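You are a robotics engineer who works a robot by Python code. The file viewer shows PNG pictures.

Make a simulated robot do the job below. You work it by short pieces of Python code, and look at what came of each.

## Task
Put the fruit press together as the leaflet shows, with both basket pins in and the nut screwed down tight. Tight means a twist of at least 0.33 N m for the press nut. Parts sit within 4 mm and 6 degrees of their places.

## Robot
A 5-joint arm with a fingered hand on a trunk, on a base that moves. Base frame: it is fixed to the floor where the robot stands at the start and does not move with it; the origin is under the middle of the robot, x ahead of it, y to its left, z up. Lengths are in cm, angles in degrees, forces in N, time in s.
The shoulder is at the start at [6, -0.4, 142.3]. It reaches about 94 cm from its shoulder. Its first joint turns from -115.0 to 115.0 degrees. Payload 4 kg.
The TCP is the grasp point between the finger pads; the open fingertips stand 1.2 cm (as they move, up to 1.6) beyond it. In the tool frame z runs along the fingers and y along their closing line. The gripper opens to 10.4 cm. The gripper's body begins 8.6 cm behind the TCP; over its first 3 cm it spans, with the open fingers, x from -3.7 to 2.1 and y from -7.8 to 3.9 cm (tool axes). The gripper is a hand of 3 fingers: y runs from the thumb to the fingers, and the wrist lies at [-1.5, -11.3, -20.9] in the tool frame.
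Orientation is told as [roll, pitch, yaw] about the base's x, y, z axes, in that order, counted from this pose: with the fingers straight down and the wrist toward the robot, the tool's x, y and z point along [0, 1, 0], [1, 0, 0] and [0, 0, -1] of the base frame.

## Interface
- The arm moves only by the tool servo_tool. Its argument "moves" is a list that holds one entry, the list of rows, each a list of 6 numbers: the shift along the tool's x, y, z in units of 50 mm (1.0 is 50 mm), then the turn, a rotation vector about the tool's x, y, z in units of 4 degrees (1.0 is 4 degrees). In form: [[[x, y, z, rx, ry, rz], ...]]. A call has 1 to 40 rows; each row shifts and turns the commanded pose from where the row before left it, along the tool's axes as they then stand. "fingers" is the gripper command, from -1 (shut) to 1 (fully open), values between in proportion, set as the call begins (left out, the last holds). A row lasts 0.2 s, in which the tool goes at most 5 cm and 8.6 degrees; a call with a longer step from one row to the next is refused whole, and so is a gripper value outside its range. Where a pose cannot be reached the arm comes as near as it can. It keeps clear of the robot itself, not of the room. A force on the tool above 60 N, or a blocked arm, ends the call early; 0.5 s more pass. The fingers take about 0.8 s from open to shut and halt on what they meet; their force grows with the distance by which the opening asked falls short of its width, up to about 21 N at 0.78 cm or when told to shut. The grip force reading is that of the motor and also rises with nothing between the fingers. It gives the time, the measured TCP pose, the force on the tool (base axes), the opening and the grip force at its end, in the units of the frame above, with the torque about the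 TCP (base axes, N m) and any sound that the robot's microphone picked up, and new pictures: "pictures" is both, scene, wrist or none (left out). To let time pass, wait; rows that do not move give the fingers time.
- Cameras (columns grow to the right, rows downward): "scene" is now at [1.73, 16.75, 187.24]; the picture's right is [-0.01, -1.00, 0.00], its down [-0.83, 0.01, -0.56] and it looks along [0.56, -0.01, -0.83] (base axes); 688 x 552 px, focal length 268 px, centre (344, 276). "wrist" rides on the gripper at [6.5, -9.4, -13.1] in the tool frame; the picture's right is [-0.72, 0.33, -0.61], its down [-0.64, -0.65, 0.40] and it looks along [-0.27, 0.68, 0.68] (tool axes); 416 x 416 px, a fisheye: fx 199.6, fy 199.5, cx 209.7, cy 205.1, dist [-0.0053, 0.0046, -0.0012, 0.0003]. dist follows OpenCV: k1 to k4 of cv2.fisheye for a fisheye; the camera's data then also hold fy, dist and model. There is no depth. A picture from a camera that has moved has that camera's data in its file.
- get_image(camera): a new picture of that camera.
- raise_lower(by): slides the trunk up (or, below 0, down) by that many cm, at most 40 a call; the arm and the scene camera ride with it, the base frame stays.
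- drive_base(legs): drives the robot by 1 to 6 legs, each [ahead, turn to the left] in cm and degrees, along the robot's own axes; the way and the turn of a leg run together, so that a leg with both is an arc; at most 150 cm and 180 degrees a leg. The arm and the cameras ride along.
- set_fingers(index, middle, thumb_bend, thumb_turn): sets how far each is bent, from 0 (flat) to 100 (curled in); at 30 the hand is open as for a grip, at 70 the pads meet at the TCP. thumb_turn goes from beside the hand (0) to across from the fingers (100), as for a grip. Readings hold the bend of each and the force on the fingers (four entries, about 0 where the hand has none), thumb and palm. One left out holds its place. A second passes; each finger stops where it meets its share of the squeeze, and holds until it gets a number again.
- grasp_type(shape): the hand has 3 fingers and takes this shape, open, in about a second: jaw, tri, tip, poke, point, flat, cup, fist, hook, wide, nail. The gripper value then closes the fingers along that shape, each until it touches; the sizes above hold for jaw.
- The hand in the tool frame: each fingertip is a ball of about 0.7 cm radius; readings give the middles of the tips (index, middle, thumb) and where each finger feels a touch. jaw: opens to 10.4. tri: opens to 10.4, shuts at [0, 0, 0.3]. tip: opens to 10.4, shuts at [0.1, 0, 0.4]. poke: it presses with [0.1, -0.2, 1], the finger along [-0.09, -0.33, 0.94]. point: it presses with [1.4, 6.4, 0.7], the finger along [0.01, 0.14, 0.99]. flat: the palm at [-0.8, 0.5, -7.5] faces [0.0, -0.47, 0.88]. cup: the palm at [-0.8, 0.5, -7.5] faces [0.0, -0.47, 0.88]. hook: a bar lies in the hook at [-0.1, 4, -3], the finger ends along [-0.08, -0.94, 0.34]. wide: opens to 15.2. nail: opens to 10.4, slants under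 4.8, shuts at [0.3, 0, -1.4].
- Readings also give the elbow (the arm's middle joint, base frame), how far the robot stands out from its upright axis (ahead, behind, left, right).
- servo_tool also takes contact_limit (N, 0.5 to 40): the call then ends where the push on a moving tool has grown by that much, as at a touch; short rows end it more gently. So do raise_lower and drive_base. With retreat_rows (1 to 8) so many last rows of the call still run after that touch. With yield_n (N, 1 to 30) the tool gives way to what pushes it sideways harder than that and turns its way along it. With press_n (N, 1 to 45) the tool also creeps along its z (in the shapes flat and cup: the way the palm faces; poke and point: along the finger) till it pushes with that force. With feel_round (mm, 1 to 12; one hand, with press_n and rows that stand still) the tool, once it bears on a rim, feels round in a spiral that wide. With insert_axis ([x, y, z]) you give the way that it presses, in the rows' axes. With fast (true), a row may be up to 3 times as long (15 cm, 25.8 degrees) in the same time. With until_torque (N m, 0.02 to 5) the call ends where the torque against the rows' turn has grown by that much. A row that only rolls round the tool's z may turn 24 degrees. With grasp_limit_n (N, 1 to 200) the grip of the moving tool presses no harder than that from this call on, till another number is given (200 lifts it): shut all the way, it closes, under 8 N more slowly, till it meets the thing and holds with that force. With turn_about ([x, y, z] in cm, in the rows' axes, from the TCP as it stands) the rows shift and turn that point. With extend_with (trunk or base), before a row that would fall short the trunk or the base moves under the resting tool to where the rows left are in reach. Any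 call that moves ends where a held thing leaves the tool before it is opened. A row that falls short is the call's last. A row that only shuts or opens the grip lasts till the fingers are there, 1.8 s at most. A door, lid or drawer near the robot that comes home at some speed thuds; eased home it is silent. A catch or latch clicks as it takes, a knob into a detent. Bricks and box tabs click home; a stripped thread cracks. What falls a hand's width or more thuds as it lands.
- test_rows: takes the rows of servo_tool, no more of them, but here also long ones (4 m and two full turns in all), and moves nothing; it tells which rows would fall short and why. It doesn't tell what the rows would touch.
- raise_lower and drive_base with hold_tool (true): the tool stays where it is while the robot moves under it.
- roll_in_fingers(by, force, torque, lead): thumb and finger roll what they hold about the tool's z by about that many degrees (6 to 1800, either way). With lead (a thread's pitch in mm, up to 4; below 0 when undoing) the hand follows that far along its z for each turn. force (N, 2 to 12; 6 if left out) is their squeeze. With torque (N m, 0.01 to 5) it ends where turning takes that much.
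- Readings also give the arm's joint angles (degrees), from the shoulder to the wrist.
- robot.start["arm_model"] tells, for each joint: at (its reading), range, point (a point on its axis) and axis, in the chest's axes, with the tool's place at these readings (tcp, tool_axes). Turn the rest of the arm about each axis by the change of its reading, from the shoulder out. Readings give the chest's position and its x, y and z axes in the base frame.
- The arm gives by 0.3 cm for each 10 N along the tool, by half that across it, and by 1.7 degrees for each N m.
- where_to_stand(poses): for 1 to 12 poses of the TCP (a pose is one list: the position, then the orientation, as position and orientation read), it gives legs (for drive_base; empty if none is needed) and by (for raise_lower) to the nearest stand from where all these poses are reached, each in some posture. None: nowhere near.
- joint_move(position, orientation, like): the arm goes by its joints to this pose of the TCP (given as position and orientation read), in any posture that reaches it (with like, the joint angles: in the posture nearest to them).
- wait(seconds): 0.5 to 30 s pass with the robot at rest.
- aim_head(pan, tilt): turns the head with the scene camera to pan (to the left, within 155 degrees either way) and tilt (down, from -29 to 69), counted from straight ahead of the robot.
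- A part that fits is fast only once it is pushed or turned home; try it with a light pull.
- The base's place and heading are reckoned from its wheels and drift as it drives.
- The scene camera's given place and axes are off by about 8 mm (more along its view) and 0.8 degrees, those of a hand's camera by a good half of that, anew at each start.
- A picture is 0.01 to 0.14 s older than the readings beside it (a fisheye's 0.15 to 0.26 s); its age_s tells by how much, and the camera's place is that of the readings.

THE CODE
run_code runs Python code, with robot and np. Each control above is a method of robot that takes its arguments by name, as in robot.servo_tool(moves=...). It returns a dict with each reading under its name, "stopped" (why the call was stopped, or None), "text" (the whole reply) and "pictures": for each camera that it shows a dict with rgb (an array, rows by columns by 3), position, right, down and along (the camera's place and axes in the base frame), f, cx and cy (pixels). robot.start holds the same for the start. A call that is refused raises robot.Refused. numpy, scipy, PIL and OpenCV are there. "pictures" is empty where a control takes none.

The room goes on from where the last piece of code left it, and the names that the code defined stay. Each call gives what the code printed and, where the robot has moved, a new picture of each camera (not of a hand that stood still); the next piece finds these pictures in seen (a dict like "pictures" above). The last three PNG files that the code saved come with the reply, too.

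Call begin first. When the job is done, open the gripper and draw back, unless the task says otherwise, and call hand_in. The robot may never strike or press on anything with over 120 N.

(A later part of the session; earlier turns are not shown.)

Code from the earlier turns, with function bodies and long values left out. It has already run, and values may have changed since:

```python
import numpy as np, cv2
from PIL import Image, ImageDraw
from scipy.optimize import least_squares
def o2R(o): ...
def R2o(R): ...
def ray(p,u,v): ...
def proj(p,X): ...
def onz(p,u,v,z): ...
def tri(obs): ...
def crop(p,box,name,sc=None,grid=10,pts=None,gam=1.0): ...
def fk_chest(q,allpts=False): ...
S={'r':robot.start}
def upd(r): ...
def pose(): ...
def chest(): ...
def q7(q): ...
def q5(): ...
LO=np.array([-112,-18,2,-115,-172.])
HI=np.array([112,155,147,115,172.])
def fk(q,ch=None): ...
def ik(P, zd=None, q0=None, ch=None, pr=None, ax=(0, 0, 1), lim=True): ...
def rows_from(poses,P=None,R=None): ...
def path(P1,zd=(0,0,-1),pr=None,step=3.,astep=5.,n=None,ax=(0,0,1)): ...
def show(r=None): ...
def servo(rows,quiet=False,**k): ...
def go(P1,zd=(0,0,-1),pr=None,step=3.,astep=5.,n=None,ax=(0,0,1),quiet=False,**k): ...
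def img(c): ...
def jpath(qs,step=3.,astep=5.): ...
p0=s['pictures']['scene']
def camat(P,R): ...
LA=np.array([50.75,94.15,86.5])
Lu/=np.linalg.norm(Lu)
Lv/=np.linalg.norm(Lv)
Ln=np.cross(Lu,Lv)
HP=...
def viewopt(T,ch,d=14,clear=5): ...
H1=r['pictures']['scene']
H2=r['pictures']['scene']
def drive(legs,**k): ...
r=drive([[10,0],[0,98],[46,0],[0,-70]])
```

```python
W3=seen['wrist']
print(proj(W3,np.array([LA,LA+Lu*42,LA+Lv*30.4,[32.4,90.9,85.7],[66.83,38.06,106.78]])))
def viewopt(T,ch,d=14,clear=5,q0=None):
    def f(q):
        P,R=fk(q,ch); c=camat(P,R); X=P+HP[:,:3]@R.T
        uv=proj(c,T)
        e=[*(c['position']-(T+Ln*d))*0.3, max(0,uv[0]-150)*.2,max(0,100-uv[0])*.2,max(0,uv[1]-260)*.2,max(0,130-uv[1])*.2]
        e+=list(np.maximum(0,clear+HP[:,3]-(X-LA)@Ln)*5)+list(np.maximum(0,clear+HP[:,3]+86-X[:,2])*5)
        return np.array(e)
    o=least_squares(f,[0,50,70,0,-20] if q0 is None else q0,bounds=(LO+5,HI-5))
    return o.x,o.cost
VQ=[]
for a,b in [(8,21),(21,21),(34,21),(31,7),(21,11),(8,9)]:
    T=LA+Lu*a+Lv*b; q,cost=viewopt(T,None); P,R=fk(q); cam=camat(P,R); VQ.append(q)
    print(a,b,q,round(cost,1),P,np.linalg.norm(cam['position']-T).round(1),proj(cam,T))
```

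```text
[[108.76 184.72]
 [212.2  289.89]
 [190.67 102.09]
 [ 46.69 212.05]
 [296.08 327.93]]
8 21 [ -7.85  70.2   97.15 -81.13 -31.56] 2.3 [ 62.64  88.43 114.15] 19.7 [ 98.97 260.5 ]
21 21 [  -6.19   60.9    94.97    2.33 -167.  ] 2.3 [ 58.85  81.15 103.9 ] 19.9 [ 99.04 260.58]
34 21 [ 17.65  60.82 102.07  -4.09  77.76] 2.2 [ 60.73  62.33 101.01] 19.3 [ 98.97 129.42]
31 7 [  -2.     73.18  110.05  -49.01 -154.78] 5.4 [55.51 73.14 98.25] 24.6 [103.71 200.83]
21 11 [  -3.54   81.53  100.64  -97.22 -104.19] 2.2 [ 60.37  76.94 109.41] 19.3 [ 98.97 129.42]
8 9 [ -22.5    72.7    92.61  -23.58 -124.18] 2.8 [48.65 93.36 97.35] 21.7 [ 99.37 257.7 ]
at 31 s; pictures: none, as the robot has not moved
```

```python
def viewopt2(T,pr,d=12,clear=5):
    def f(x):
        q=np.array([x[0],x[1],x[2],pr[0]-x[1]-x[2],pr[1]])
        P,R=fk(q); c=camat(P,R); X=P+HP[:,:3]@R.T
        uv=proj(c,T)
        e=[*(c['position']-(T+Ln*d))*0.3, max(0,uv[0]-150)*.2,max(0,100-uv[0])*.2,max(0,uv[1]-260)*.2,max(0,130-uv[1])*.2]
        e+=list(np.maximum(0,clear+HP[:,3]-(X-LA)@Ln)*5)+list(np.maximum(0,clear+HP[:,3]+86-X[:,2])*5)
        return np.array(e)
    o=least_squares(f,[0,60,90]); x=o.x
    return np.array([x[0],x[1],x[2],pr[0]-x[1]-x[2],pr[1]])
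def clearance(ps):
    return min((((P+HP[:,:3]@R.T)-LA)@Ln-HP[:,3]).min() for P,R in ps), min(((P+HP[:,:3]@R.T)[:,2]-HP[:,3]).min() for P,R in ps)
def rect(c,name,box=(0,0,42,30.4),sc=30,off=(0,0,0)):
    a,b=np.meshgrid(np.arange(box[0],box[2],1/sc),np.arange(box[3],box[1],-1/sc))
    X=LA+off+a[...,None]*Lu+b[...,None]*Lv; uv=proj(c,X).astype(np.float32)
    o=cv2.remap(c['rgb'],uv[...,0],uv[...,1],cv2.INTER_CUBIC)
    if name: Image.fromarray(o).save(name)
    return o
LV=[]
for i,(a,b) in enumerate([(12,21),(24,21),(35,21)]):
    q=viewopt2(LA+Lu*a+Lv*b,(88,-31)); P,R=fk(q)
    ps=path(P,pr=(88,-31)); cl=clearance(ps); print(q,P,cl)
    assert cl[0]>4
    r=servo(rows_from(ps)); robot.wait(seconds=0.5); c=img('wrist'); LV.append(c)
    rect(c,'abc'[i]+'.png',(a-13,b-14,a+11,b+9),45)
```

```text
[ -4.65  68.15 100.5  -80.64 -31.  ] [ 63.88  84.7  114.35] (np.float64(4.9689901805534955), np.float64(107.27132263946093))
t 34.9 P [63.76, 84.67, 114.56] o [-46.4, -45.1, 69.7] F [-0.1, -0.3, 0.1] M [0.06, -0.02, 0.02] w 10.37 gf 0.0 ff [0.0, 0.0, 0.1, 0.0, 0.0, 0.1] q [ -4.7  68.1 100.5 -80.7 -30.8] stop None
   | joints allow a turn about the tool's z of: [0.0, 0.0]
[  6.48  67.88 104.58 -84.47 -31.  ] [ 67.86  72.33 113.89] (np.float64(4.967135286630469), np.float64(106.79767799863639))
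t 36.8 P [67.86, 72.49, 113.93] o [-46.6, -44.9, 58.8] F [-0.2, 0.6, 0.1] M [-0.05, 0.0, 0.03] w 10.37 gf 0.1 ff [0.1, 0.0, 0.0, 0.0, 0.0, 0.1] q [  6.4  68.  104.4 -84.4 -31. ] stop None
   | joints allow a turn about the tool's z of: [0.0, 0.0]
[ 19.61  70.64 102.77 -85.41 -31.  ] [ 71.84  58.03 112.15] (np.float64(4.932800490975806), np.float64(105.06600973912069))
t 38.9 P [71.75, 57.88, 112.26] o [-46.8, -44.9, 45.5] F [-1.0, -0.5, -0.5] M [0.0, -0.02, -0.01] w 10.37 gf 0.1 ff [0.1, 0.0, 0.0, 0.0, 0.0, 0.0] q [ 19.6  70.7 102.6 -85.5 -31.1] stop None
   | joints allow a turn about the tool's z of: [0.0, 0.0]
at 39 s; pictures: scene, wrist, a.png, b.png, c.png
```

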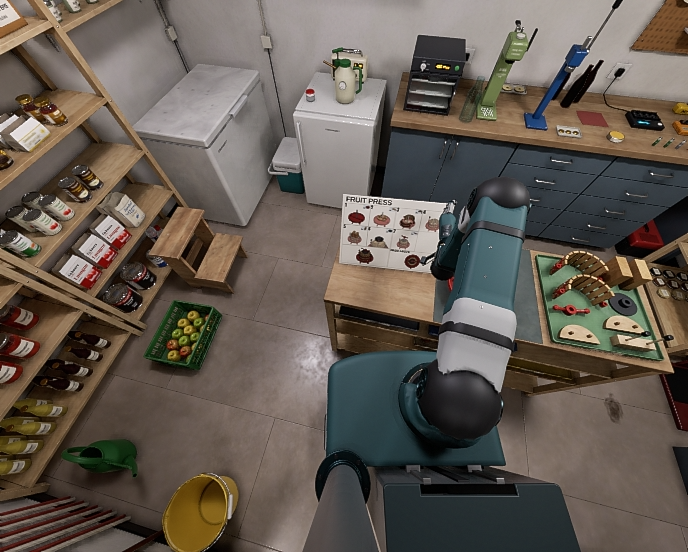

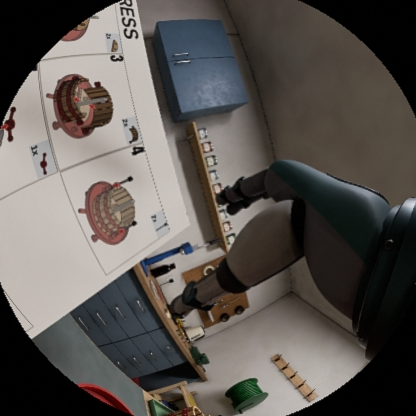

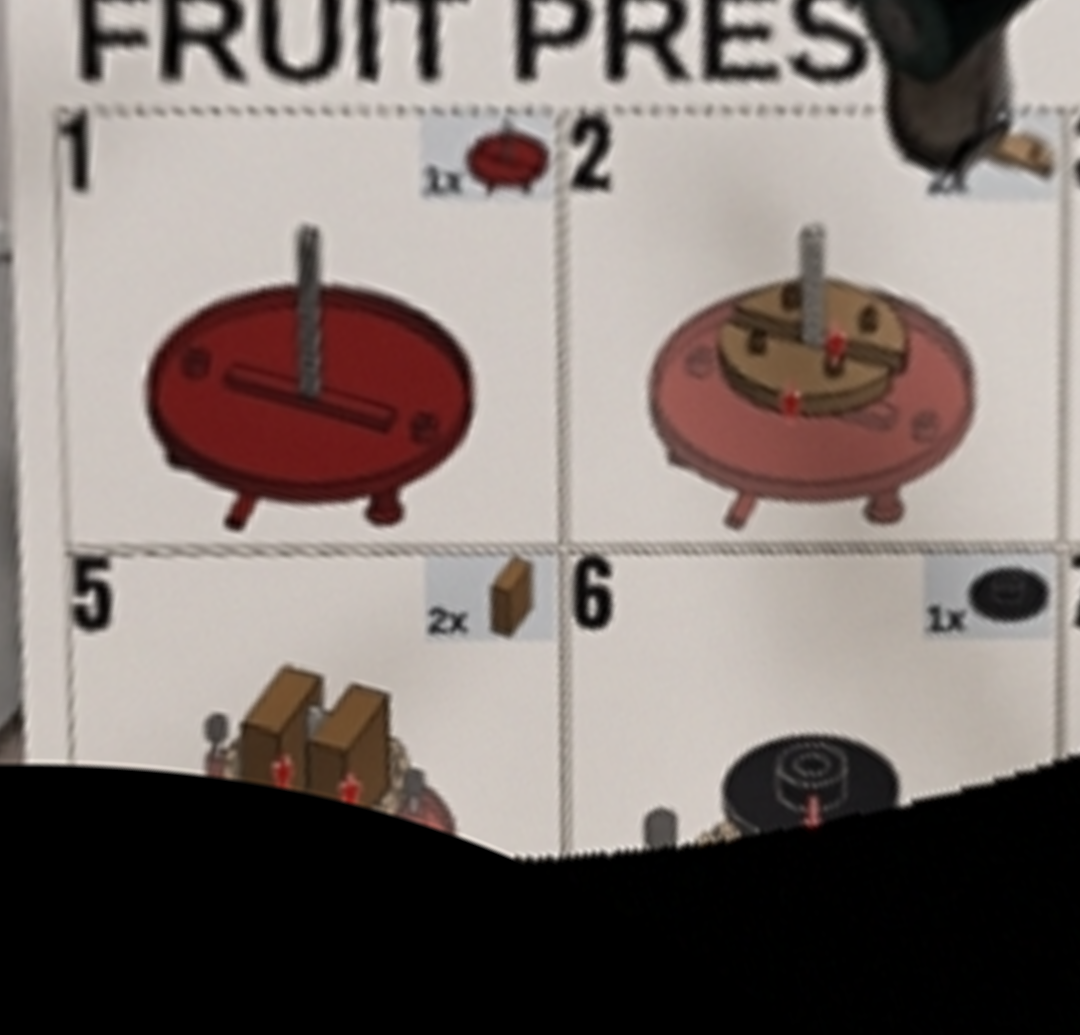

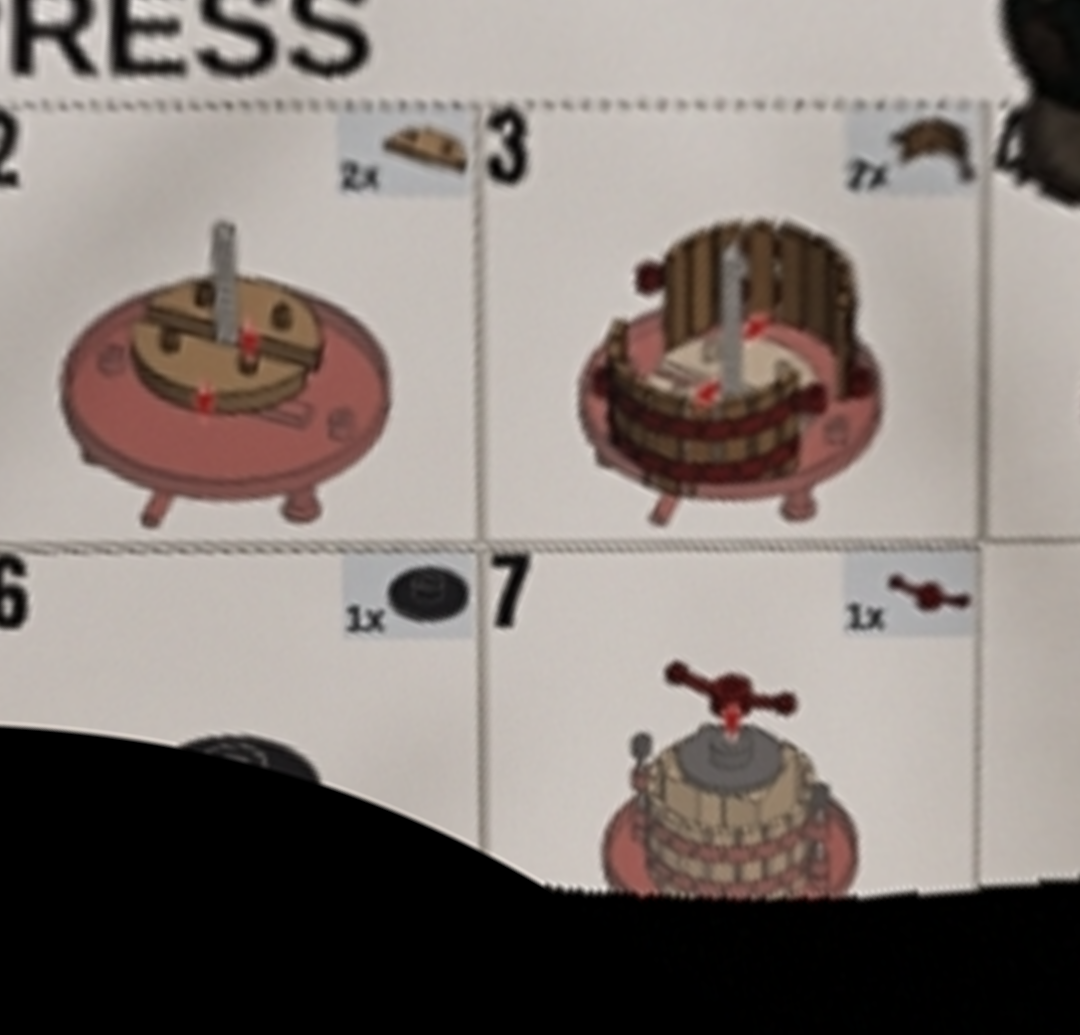

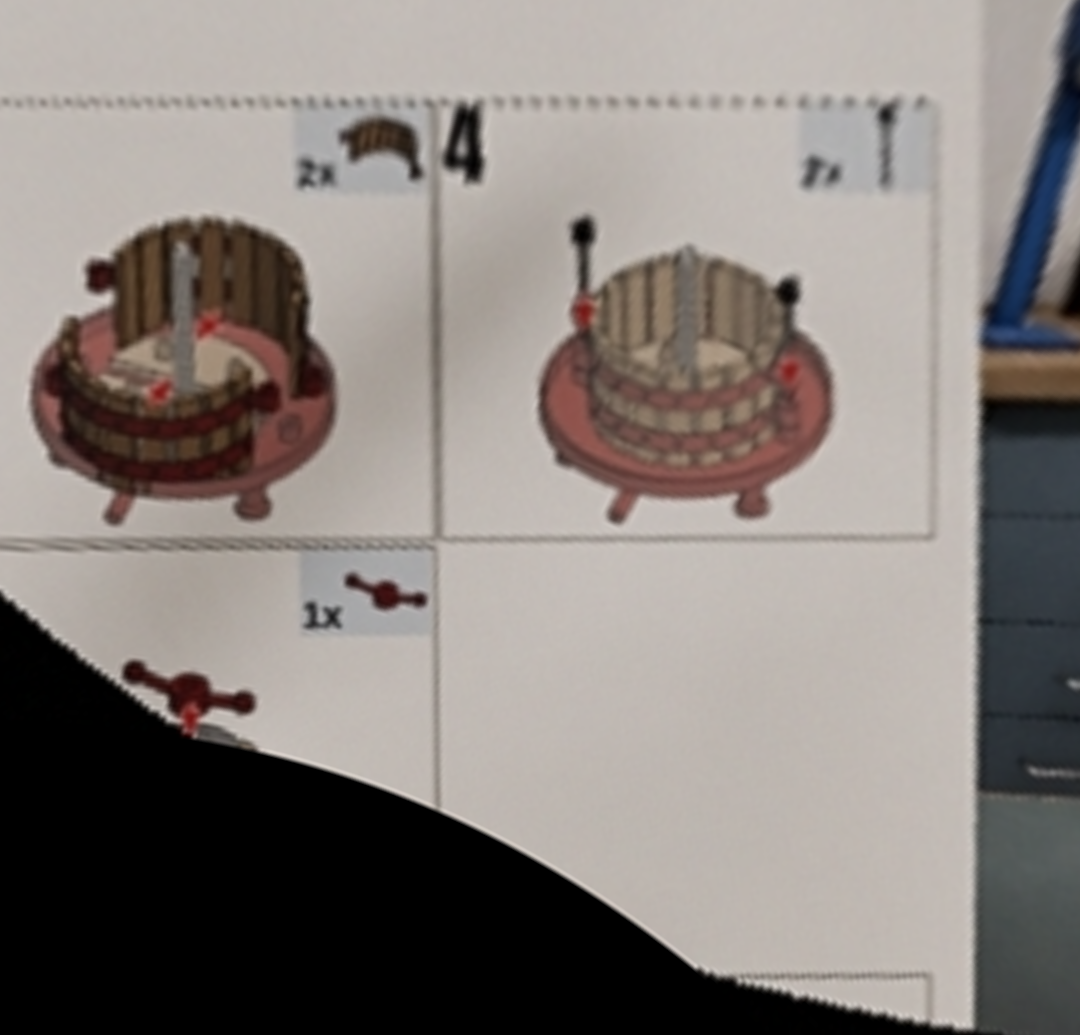

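```python
for i,(a,b,box) in enumerate([(30,8,(19,0,39,17)),(19,10,(9,0,30,19)),(9,9,(0,0,21,19))]):
    q=viewopt2(LA+Lu*a+Lv*b,(92,-31)); P,R=fk(q)
    ps=path(P,pr=(92,-31)); cl=clearance(ps); print(q,P,cl)
    assert cl[0]>3.8 and cl[1]>90
    r=servo(rows_from(ps)); robot.wait(seconds=0.5); c=img('wrist'); LV.append(c)
    rect(c,'abc'[i]+'.png',box,55)
```

```text
[ 15.61  83.95 102.52 -94.47 -31.  ] [ 63.71  60.66 101.78] (np.float64(4.965256993519543), np.float64(95.82068976802442))
t 40.8 P [63.83, 60.71, 101.82] o [-43.3, -41.5, 46.9] F [-1.0, -0.1, 0.0] M [0.03, -0.03, -0.02] w 10.37 gf 0.1 ff [0.0, 0.0, 0.1, 0.1, 0.1, 0.1] q [ 15.8  83.9 102.3 -94.1 -30.9] stop None
   | joints allow a turn about the tool's z of: [0.0, 0.0]
[  0.65  78.12 103.78 -89.89 -31.  ] [ 60.72  75.9  105.34] (np.float64(4.876429293752185), np.float64(96.47963368038423))
t 42.8 P [60.56, 75.89, 105.28] o [-43.4, -41.2, 62.3] F [0.5, 0.2, 0.3] M [-0.01, 0.01, -0.02] w 10.37 gf 0.0 ff [0.0, 0.0, 0.0, 0.0, 0.1, 0.0] q [  0.7  78.2 103.7 -89.6 -31.2] stop None
   | joints allow a turn about the tool's z of: [0.0, 0.0]
[ -8.45  79.87  98.82 -86.69 -31.  ] [ 57.02  85.23 104.52] (np.float64(4.97505235612549), np.float64(98.5613402650556))
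t 44.6 P [56.89, 85.21, 104.4] o [-43.5, -41.8, 71.4] F [-0.1, -0.5, -0.4] M [0.02, 0.03, 0.01] w 10.37 gf 0.1 ff [0.0, 0.1, 0.0, 0.0, 0.0, 0.1] q [ -8.5  80.3  98.6 -87.2 -30.9] stop None
   | joints allow a turn about the tool's z of: [0.0, 0.0]
at 45 s; pictures: scene, wrist, a.png, b.png, c.png
```

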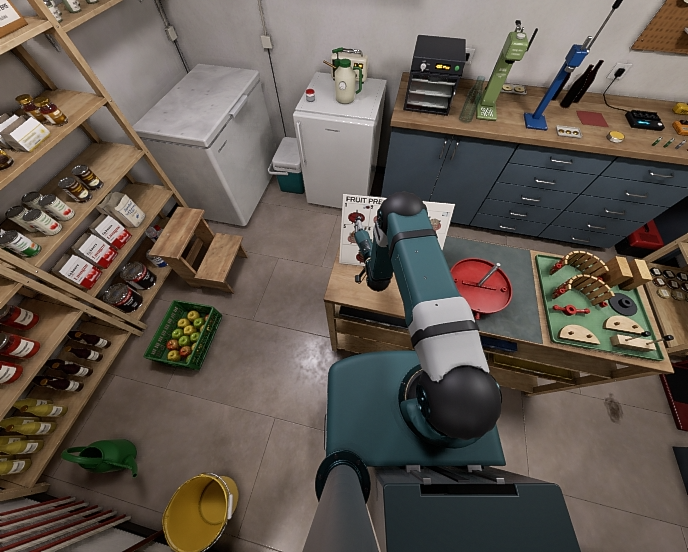

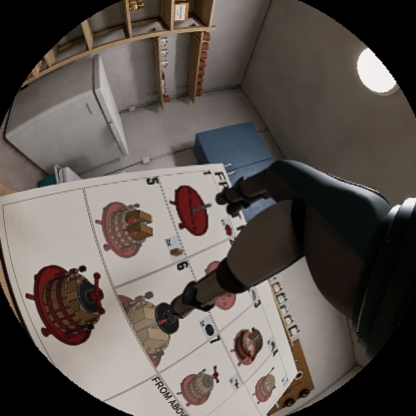

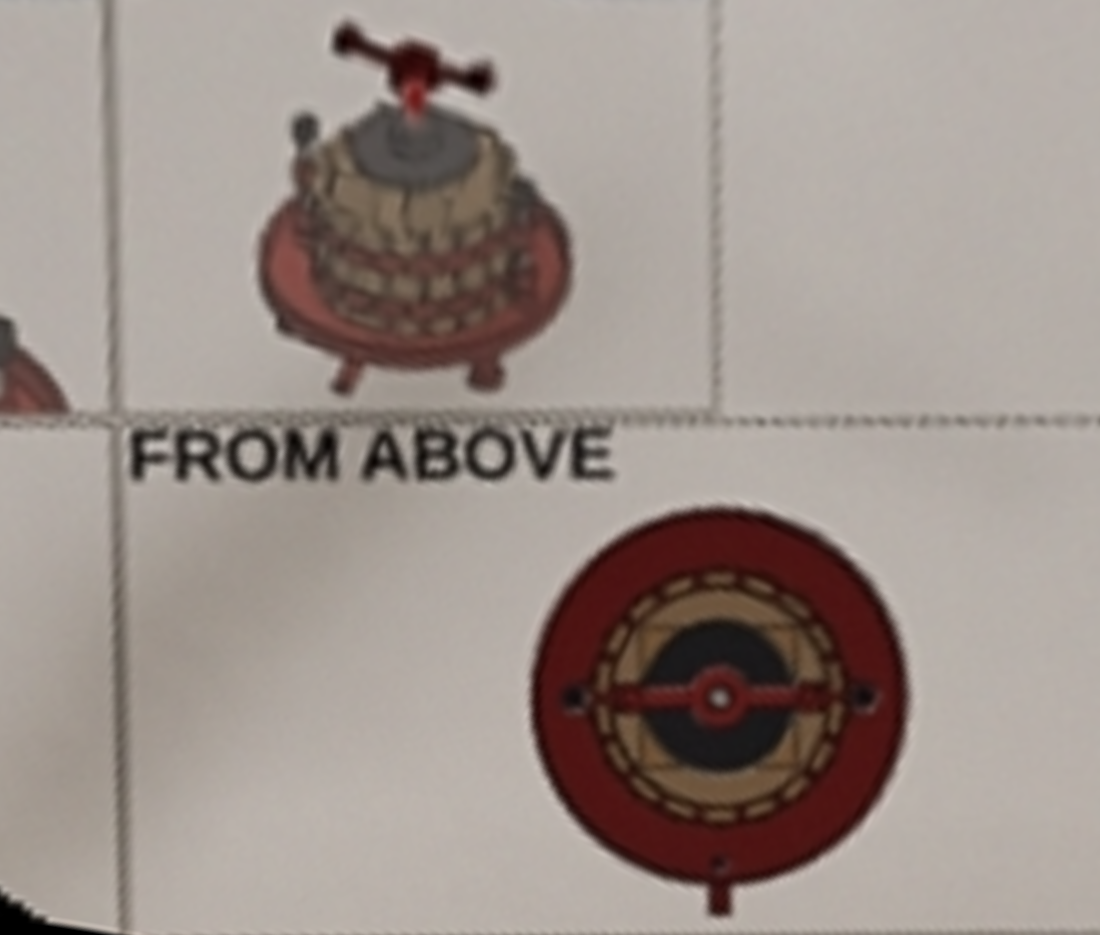

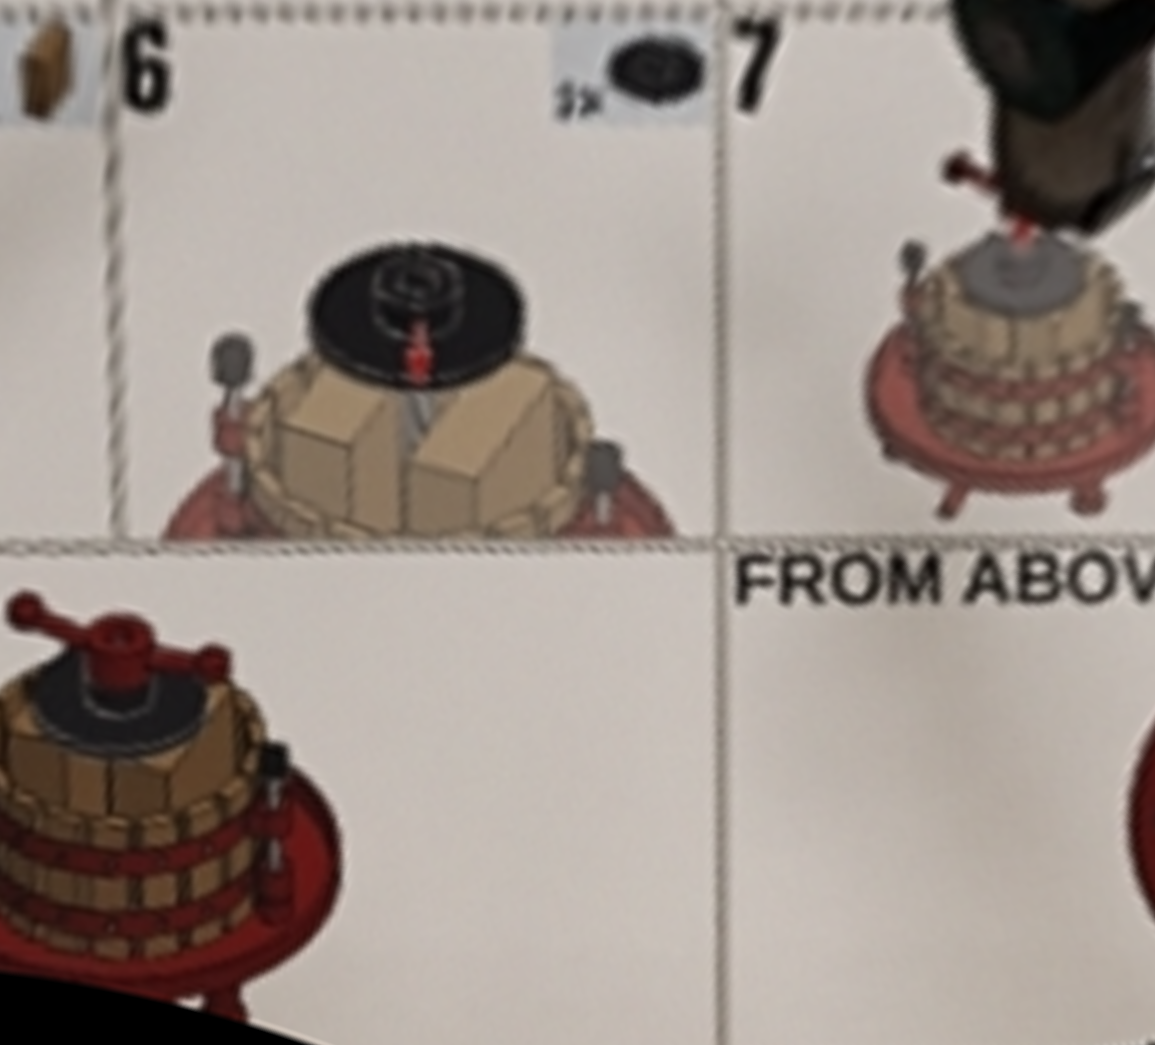

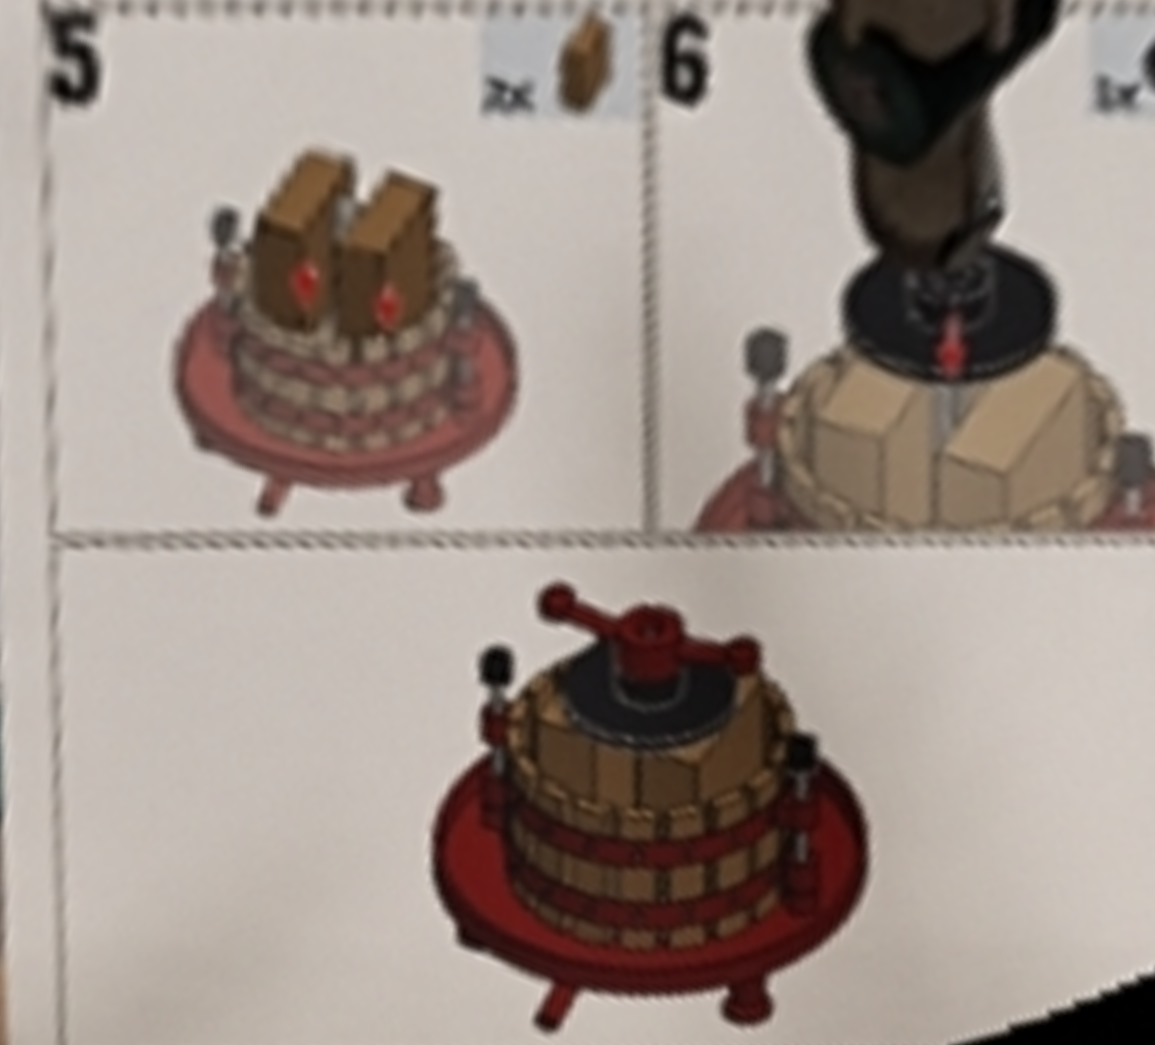

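```python
ps=path([48,76,116],pr=(110,-15)); print(clearance(ps)); r=servo(rows_from(ps))
r=go([43,70,122],pr=(138,0))
TN=np.array([0.957,0.289,0]); TN/=np.linalg.norm(TN); TU=np.array([-TN[1],TN[0],0])
r=drive([[0,-97],[39,0],[0,-6]])
r=upd(robot.aim_head(pan=80,tilt=62))
```

```text
(np.float64(6.803011871296009), np.float64(100.30072066798763))
t 47.1 P [47.96, 76.26, 116.14] o [-16.6, -31.1, 49.3] F [-0.5, -1.0, -0.5] M [0.0, 0.0, 0.01] w 10.37 gf 0.0 ff [0.1, 0.0, 0.1, 0.0, 0.0, 0.1] q [ -5.5  45.5 137.8 -73.1 -15.1] stop None
   | joints allow a turn about the tool's z of: [0.0, 0.0]
t 49.5 P [42.96, 69.76, 121.95] o [-0.2, -5.3, 30.7] F [0.2, -0.1, 0.1] M [-0.03, 0.02, 0.01] w 10.37 gf 0.1 ff [0.1, 0.0, 0.0, 0.0, 0.0, 0.0] q [ -0.9  15.9 144.4 -22.6  -0.2] stop None
   | joints allow a turn about the tool's z of: [0.0, 0.0]
t 56.9 P [33.25, -37.41, 121.81] o [-0.3, -5.1, -72.5] F [0.1, -0.2, 0.6] M [0.0, -0.02, 0.02] w 10.37 gf 0.0 ff [0.0, 0.0, 0.0, 0.1, 0.0, 0.1] q [ -0.9  16.  144.3 -22.4  -0.3] stop None
base [17.79, 7.52, -73.6] out [55.0, 28.6, 32.6, 32.6]
at 59 s; pictures: scene, wrist
```

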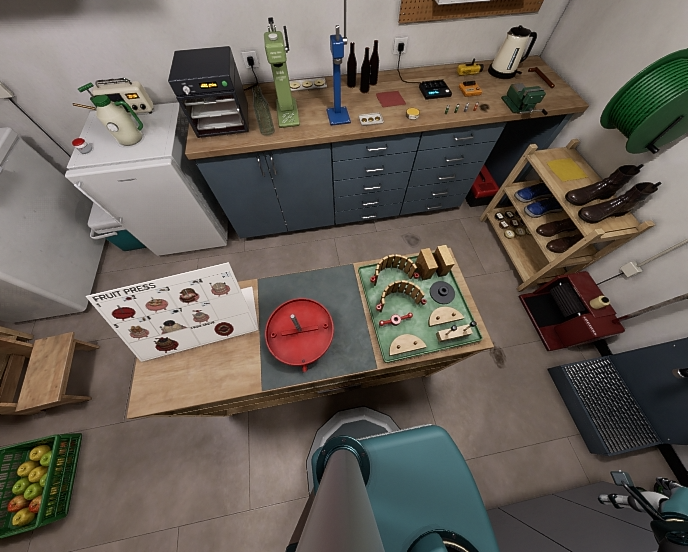

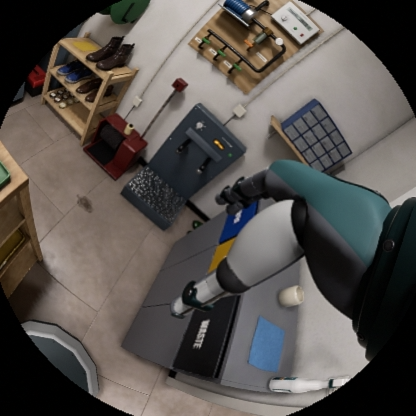

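```python
SC0=seen['scene']
def T2W(n,u,z): return TN*n+TU*u+np.array([0,0,z])
def W2T(X): X=np.asarray(X); return np.stack([X@TN,X@TU,X[...,2]],-1)
print([W2T(onz(SC0,u,v,85.7)) for u,v in [(128,417),(494,347),(443,245)]], W2T(onz(SC0,301,329,90.7)))
qe,e=ik(T2W(65,-25,120),pr=(143,0)); print(qe,e)
ps=jpath([qe],step=4,astep=6); print(robot.test_rows(moves=[rows_from(ps)])['text'],min(p[0][2] for p in ps))
r=servo(rows_from(ps))
def snap():
    r=upd(robot.wait(seconds=0.5)); r=robot.get_image(camera='wrist'); c=r['pictures']['wrist']; upd(r)
    c['P'],c['R']=pose(); c['q']=q5(); c['base']=S['r']['robot x, y, heading']; return c
SV=[snap()]
print(robot.get_image(camera='wrist')['text'])
```

```text
[array([56.98, 77.46, 85.7 ]), array([ 56.41, -52.48,  85.7 ]), array([103.61, -49.98,  85.7 ])] [74.77 17.08 90.7 ]
[-63.73  27.89 124.25  -9.14   0.  ] 3.1887955513483207e-14
every row is in reach
fingertips at the last pose, as now bent (base frame): [[75.2, -5.6, 119.7], [75.0, -7.3, 119.6], [63.6, -4.2, 119.8]] 119.99999999999997
t 62.1 P [69.19, -5.1, 120.1] o [-0.1, 0.1, -9.7] F [0.2, -0.5, 0.5] M [-0.02, 0.02, 0.01] w 10.37 gf 0.1 ff [0.0, 0.0, 0.1, 0.0, 0.0, 0.1] q [-63.8  27.6 124.5  -8.9  -0.2] stop None
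   | joints allow a turn about the tool's z of: [0.0, 0.0]
taken
at 63 s; pictures: scene, wrist
```

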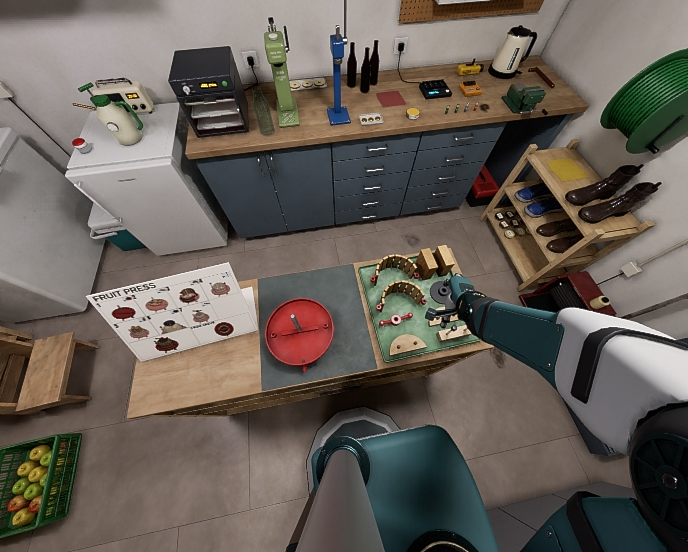

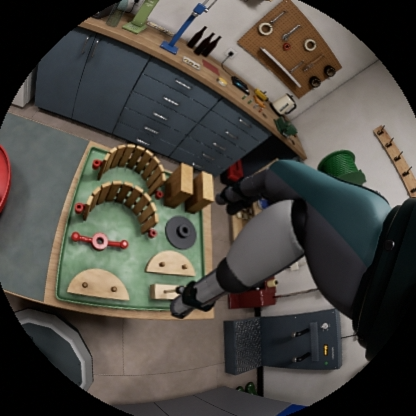

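```python
r=upd(robot.raise_lower(by=-10)); show(r)
for n,u,z,p_,ro in [(66,-45,106,143,0),(78,-47,106,143,0),(87,-42,107,143,0),(89,-30,107,140,0),(78,-30,106,143,0),(67,-28,103,143,0),(70,-30,108,165,35),(72,-36,108,165,-30),(72,-18,108,143,0)]:
    r=go(T2W(n,u,z),pr=(p_,ro),quiet=True); SV.append(snap()); print(W2T(pose()[0]),q5())
def sheet(cs,name,cols=3,sc=1):
    ims=[c['rgb'] for c in cs]
    while len(ims)%cols: ims.append(np.zeros_like(ims[0]))
    im=Image.fromarray(np.vstack([np.hstack(ims[i:i+cols]) for i in range(0,len(ims),cols)]))
    im.resize((im.width*sc,im.height*sc),Image.BICUBIC).save(name)
sheet(SV[1:],'a.png')
```

```text
t 64.3 P [69.27, -4.84, 110.09] o [0.2, 0.1, -9.8] F [-0.3, -0.8, 0.2] M [0.0, -0.01, -0.02] w 10.37 gf 0.1 ff [0.1, 0.0, 0.1, 0.1, 0.0, 0.0] q [-64.   27.6 124.7  -9.2   0.1] stop None
[ 65.93 -45.01 106.07] [-47.5  45.8  97.8  -0.4  -0.1]
[ 77.92 -47.06 105.87] [-52.8  60.4  67.9  14.6   0.2]
[ 86.96 -42.09 106.96] [-59.8  69.8  47.   26.3  -0.1]
[ 88.81 -29.76 107.15] [-68.8  60.3  67.   12.6  -0.2]
[ 78.23 -29.92 105.94] [-65.   48.5  92.2   2.4   0.1]
[ 66.86 -28.04 102.82] [-61.7  41.5 116.5 -15.2  -0.2]
[ 70.05 -30.16 108.24] [-59.8  43.1  93.4  28.4  35.1]
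[ 72.3  -35.87 107.9 ] [-59.6  52.2  75.1  37.9 -29.6]
[ 71.91 -18.08 108.05] [-73.6  34.9 116.   -8.2  -0.2]
at 87 s; pictures: scene, wrist, a.png
```

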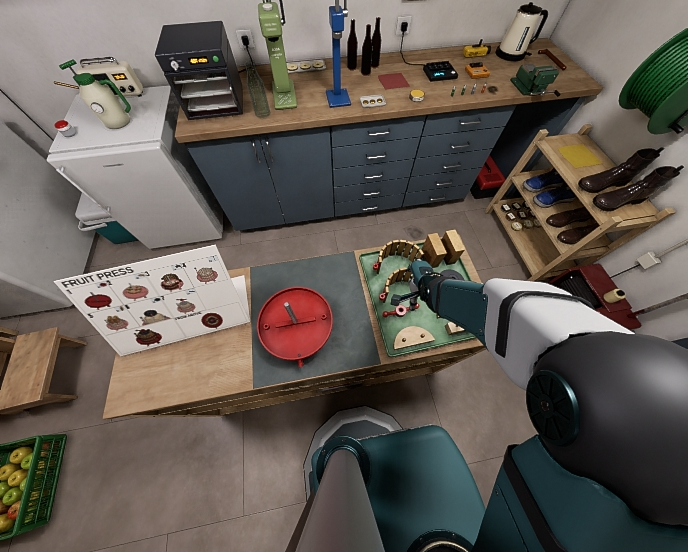

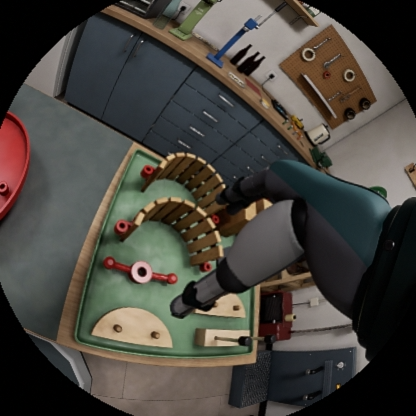

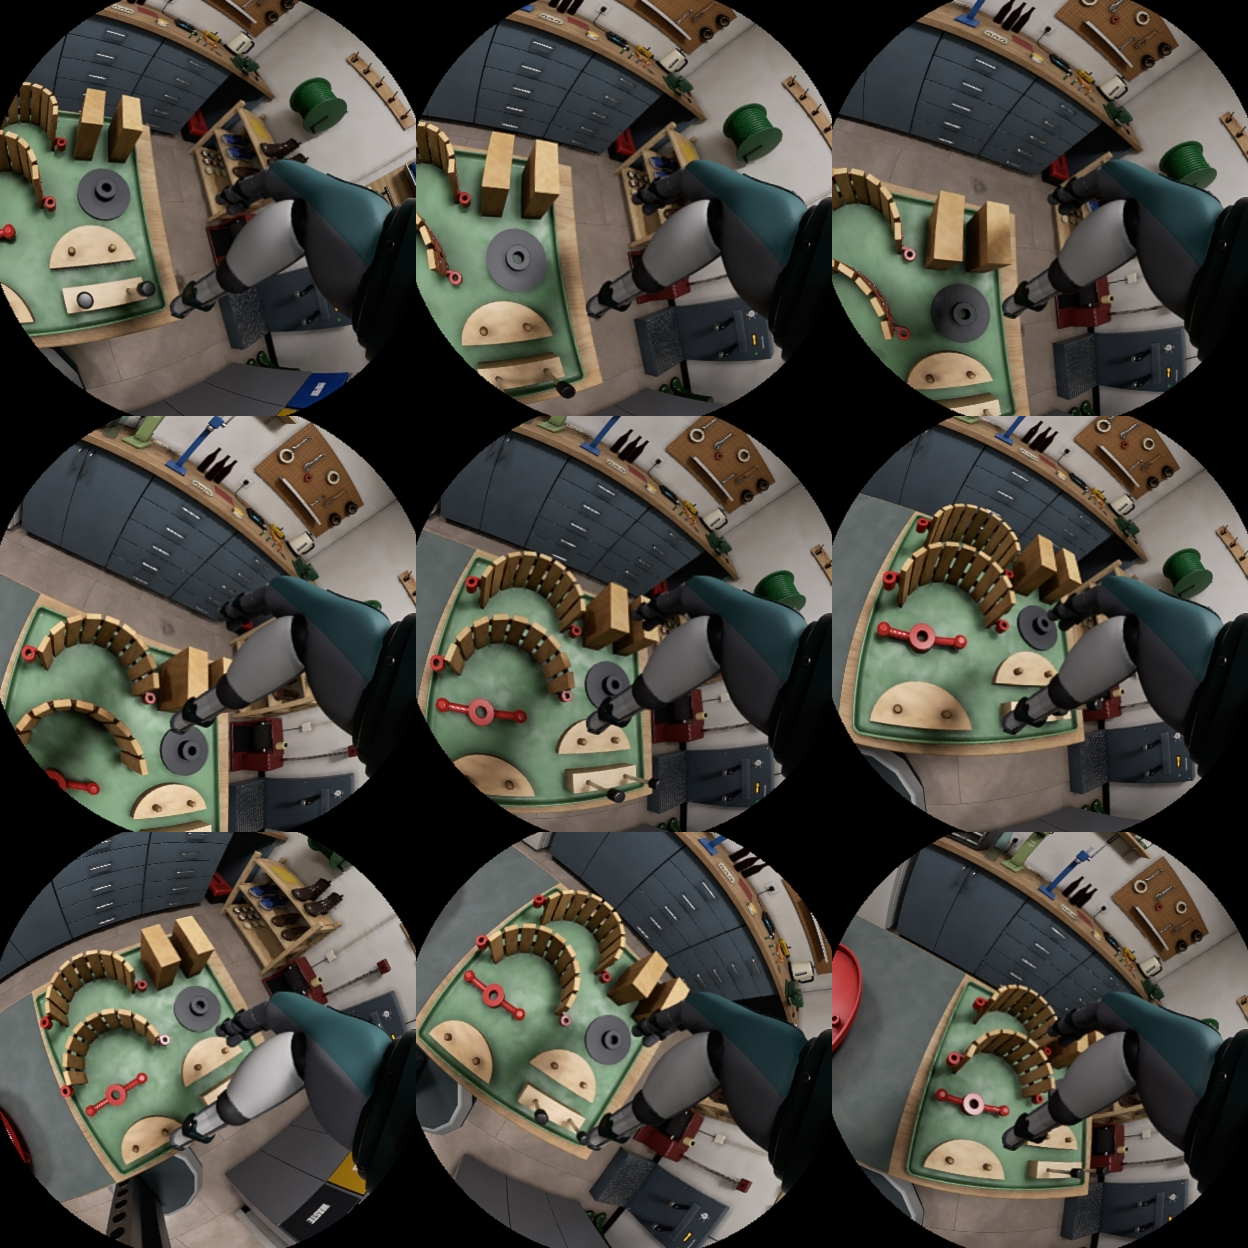

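```python
for n,u,z,p_,ro in [(72,-4,108,143,0),(84,-4,106,143,0),(75,-4,112,175,-40),(72,-8,112,180,50),(72,-12,112,180,100),(72,-20,112,180,0),(72,-20,112,180,-80),(70,-12,112,125,0)]:
    ps=path(T2W(n,u,z),pr=(p_,ro)); t=robot.test_rows(moves=[rows_from(ps)[:40]])['text']
    if 'every row' not in t: print(t); continue
    r=go(T2W(n,u,z),pr=(p_,ro),quiet=True); SV.append(snap()); print(W2T(pose()[0]),q5())
sheet(SV[10:],'a.png')
import pickle; pickle.dump(SV,open('SV.pkl','wb'))
```

```text
[ 71.7   -4.09 107.98] [-88.4  33.1 119.7  -9.7   0. ]
[ 84.09  -3.73 105.94] [-89.   48.8  91.6   2.7   0.1]
[ 74.96  -4.13 112.15] [-91.2  44.4  82.2  48.1 -40.5]
[ 71.84  -7.9  111.67] [-81.9  40.   91.3  48.6  49.9]
[ 72.01 -12.02 112.12] [-78.   36.1  97.7  46.1  99.8]
[ 72.14 -20.06 111.99] [-71.7  47.6  76.7  55.9   0.5]
[ 71.89 -19.9  112.05] [-76.7  44.3  82.7  52.7 -80.3]
[ 70.03 -12.08 112.14] [-79.5  27.5 133.2 -35.7  -0.3]
at 119 s; pictures: scene, wrist, a.png
```

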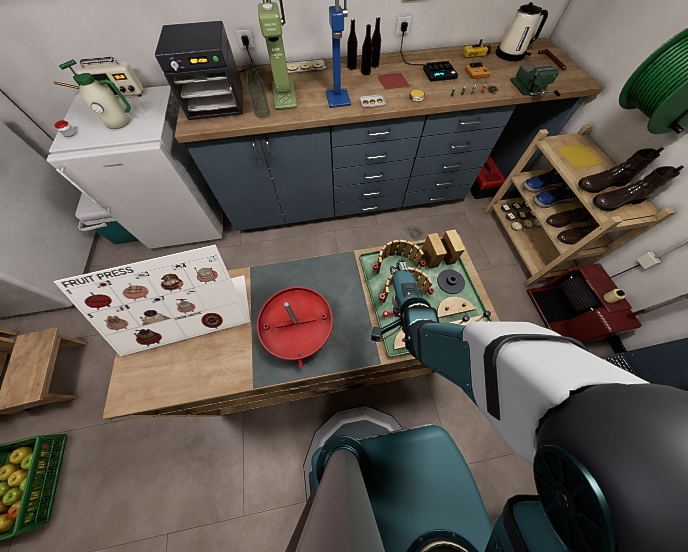

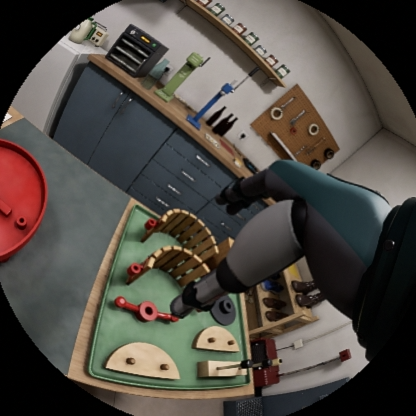

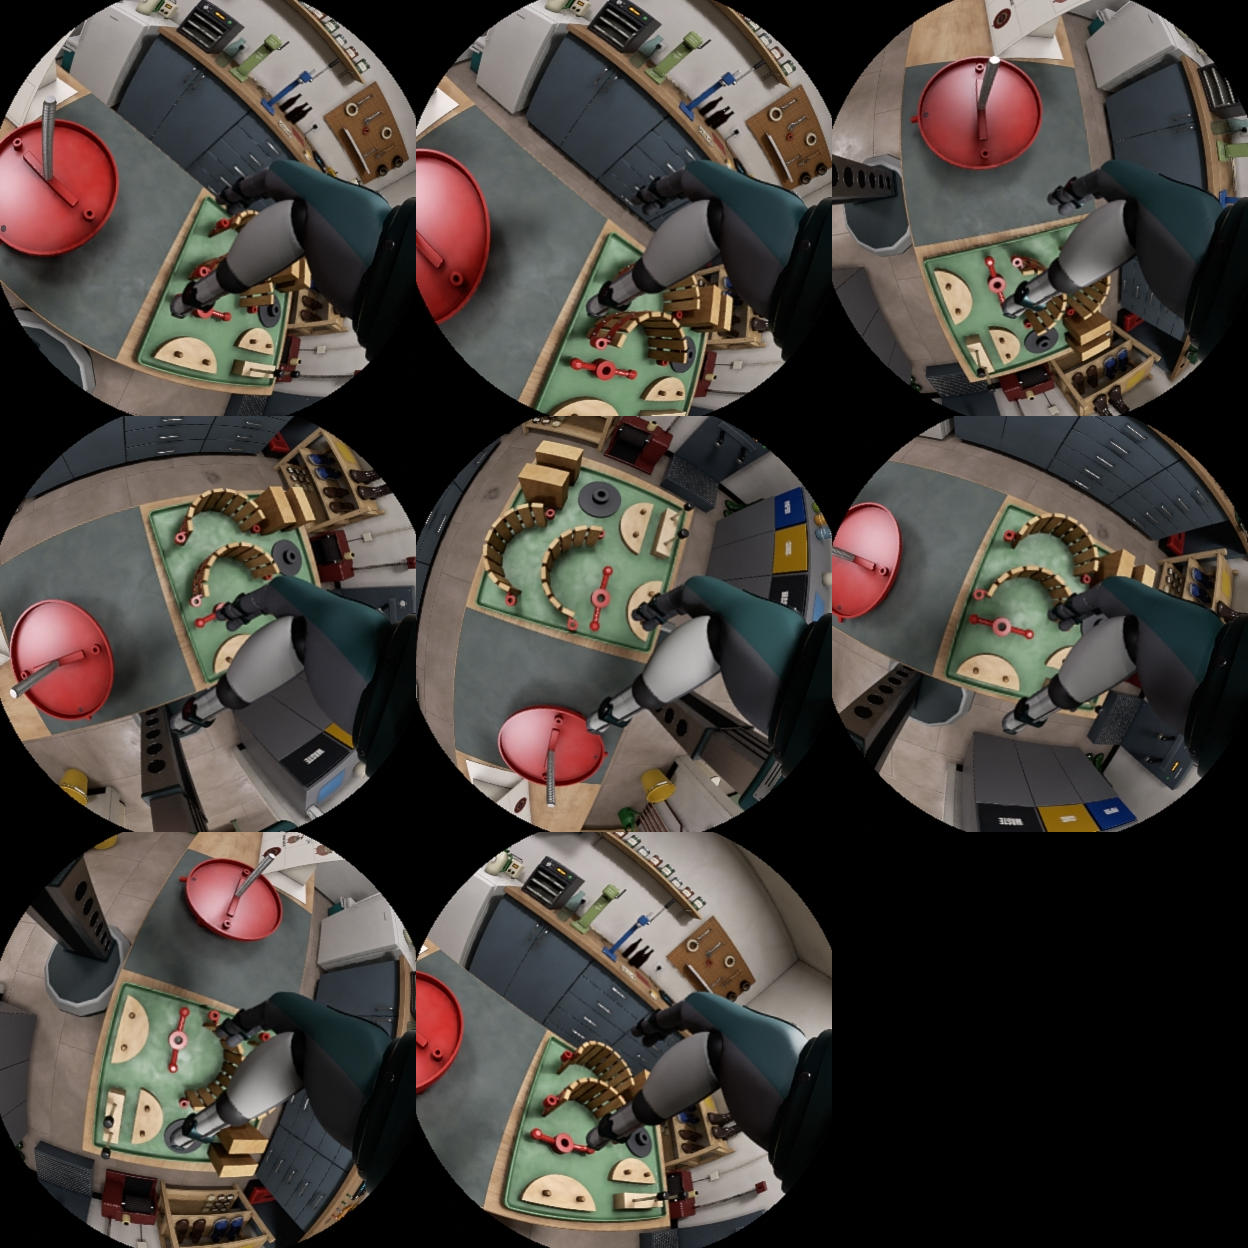

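```python
import itertools, time
from scipy.sparse import lil_matrix
def rays(p,uv):
    uv=np.asarray(uv,float); x=(uv[...,0]-p['cx'])/p['f']; y=(uv[...,1]-p['cy'])/p['fy']
    td=np.hypot(x,y); k=p['dist']; t=td.copy()
    for i in range(8): t=td/(1+k[0]*t**2+k[1]*t**4+k[2]*t**6+k[3]*t**8)
    s_=np.sin(t)/np.maximum(td,1e-9)
    return (x*s_)[...,None]*p['right']+(y*s_)[...,None]*p['down']+np.cos(t)[...,None]*p['along']
mask=np.zeros((416,416),np.uint8); cv2.circle(mask,(210,205),215,255,-1)
cv2.fillPoly(mask,[np.array([(208,190),(275,152),(416,180),(416,380),(340,380),(295,285),(235,305),(175,328),(160,305),(205,265),(240,222),(215,218)])],0)
sift=cv2.SIFT_create(contrastThreshold=0.02)
F=[]
for c in SV:
    g=cv2.resize(cv2.cvtColor(c['rgb'],cv2.COLOR_RGB2GRAY),None,fx=2,fy=2,interpolation=cv2.INTER_CUBIC)
    kp,de=sift.detectAndCompute(g,cv2.resize(mask,None,fx=2,fy=2,interpolation=cv2.INTER_NEAREST))
    uv=(np.array([k.pt for k in kp])-0.25+0.5)/2-0.5; sz=np.array([k.size for k in kp])/2
    keep=sz<8
    F.append((uv[keep],de[keep]))
print([len(f[0]) for f in F])
M=[]
bf=cv2.BFMatcher()
for i,j in itertools.combinations(range(len(SV)),2):
    m=bf.knnMatch(F[i][1],F[j][1],k=2); m=[(a.queryIdx,a.trainIdx) for a,b in m if a.distance<0.72*b.distance]
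    if not m: continue
    m=np.array(m); d1=rays(SV[i],F[i][0][m[:,0]]); d2=rays(SV[j],F[j][0][m[:,1]]); b=SV[j]['position']-SV[i]['position']
    n=np.cross(b,d1); n/=np.linalg.norm(n,axis=1)[:,None]; e=np.abs((n*d2).sum(1))*200
    for (a,b_),ee in zip(m,e):
        if ee<5: M.append((i,a,j,b_))
print(len(M))
par={}
def find(a):
    while par.setdefault(a,a)!=a: a=par[a]
    return a
for i,a,j,b in M: par[find((i,a))]=find((j,b))
tr={}
for k in list(par): tr.setdefault(find(k),[]).append(k)
TR=[]
for t in tr.values():
    if len(t)<3 or len(set(i for i,a in t))<len(t): continue
    X,e=tri([(SV[i],*F[i][0][a]) for i,a in t])
    if np.abs(e).max()<6 and np.linalg.norm(X-SV[0]['position'])<400: TR.append((X,[(i,F[i][0][a]) for i,a in t]))
print(len(TR),sum(len(t[1]) for t in TR), sum(np.linalg.norm(t[0]-SV[0]['position'])<70 for t in TR))
```

```text
[2000, 1700, 1636, 1590, 1885, 1845, 1731, 1723, 1847, 1732, 1882, 1618, 1828, 1714, 1635, 1478, 1759, 1821]
9978
957 4040 155
at 119 s; pictures: none, as the robot has not moved
```

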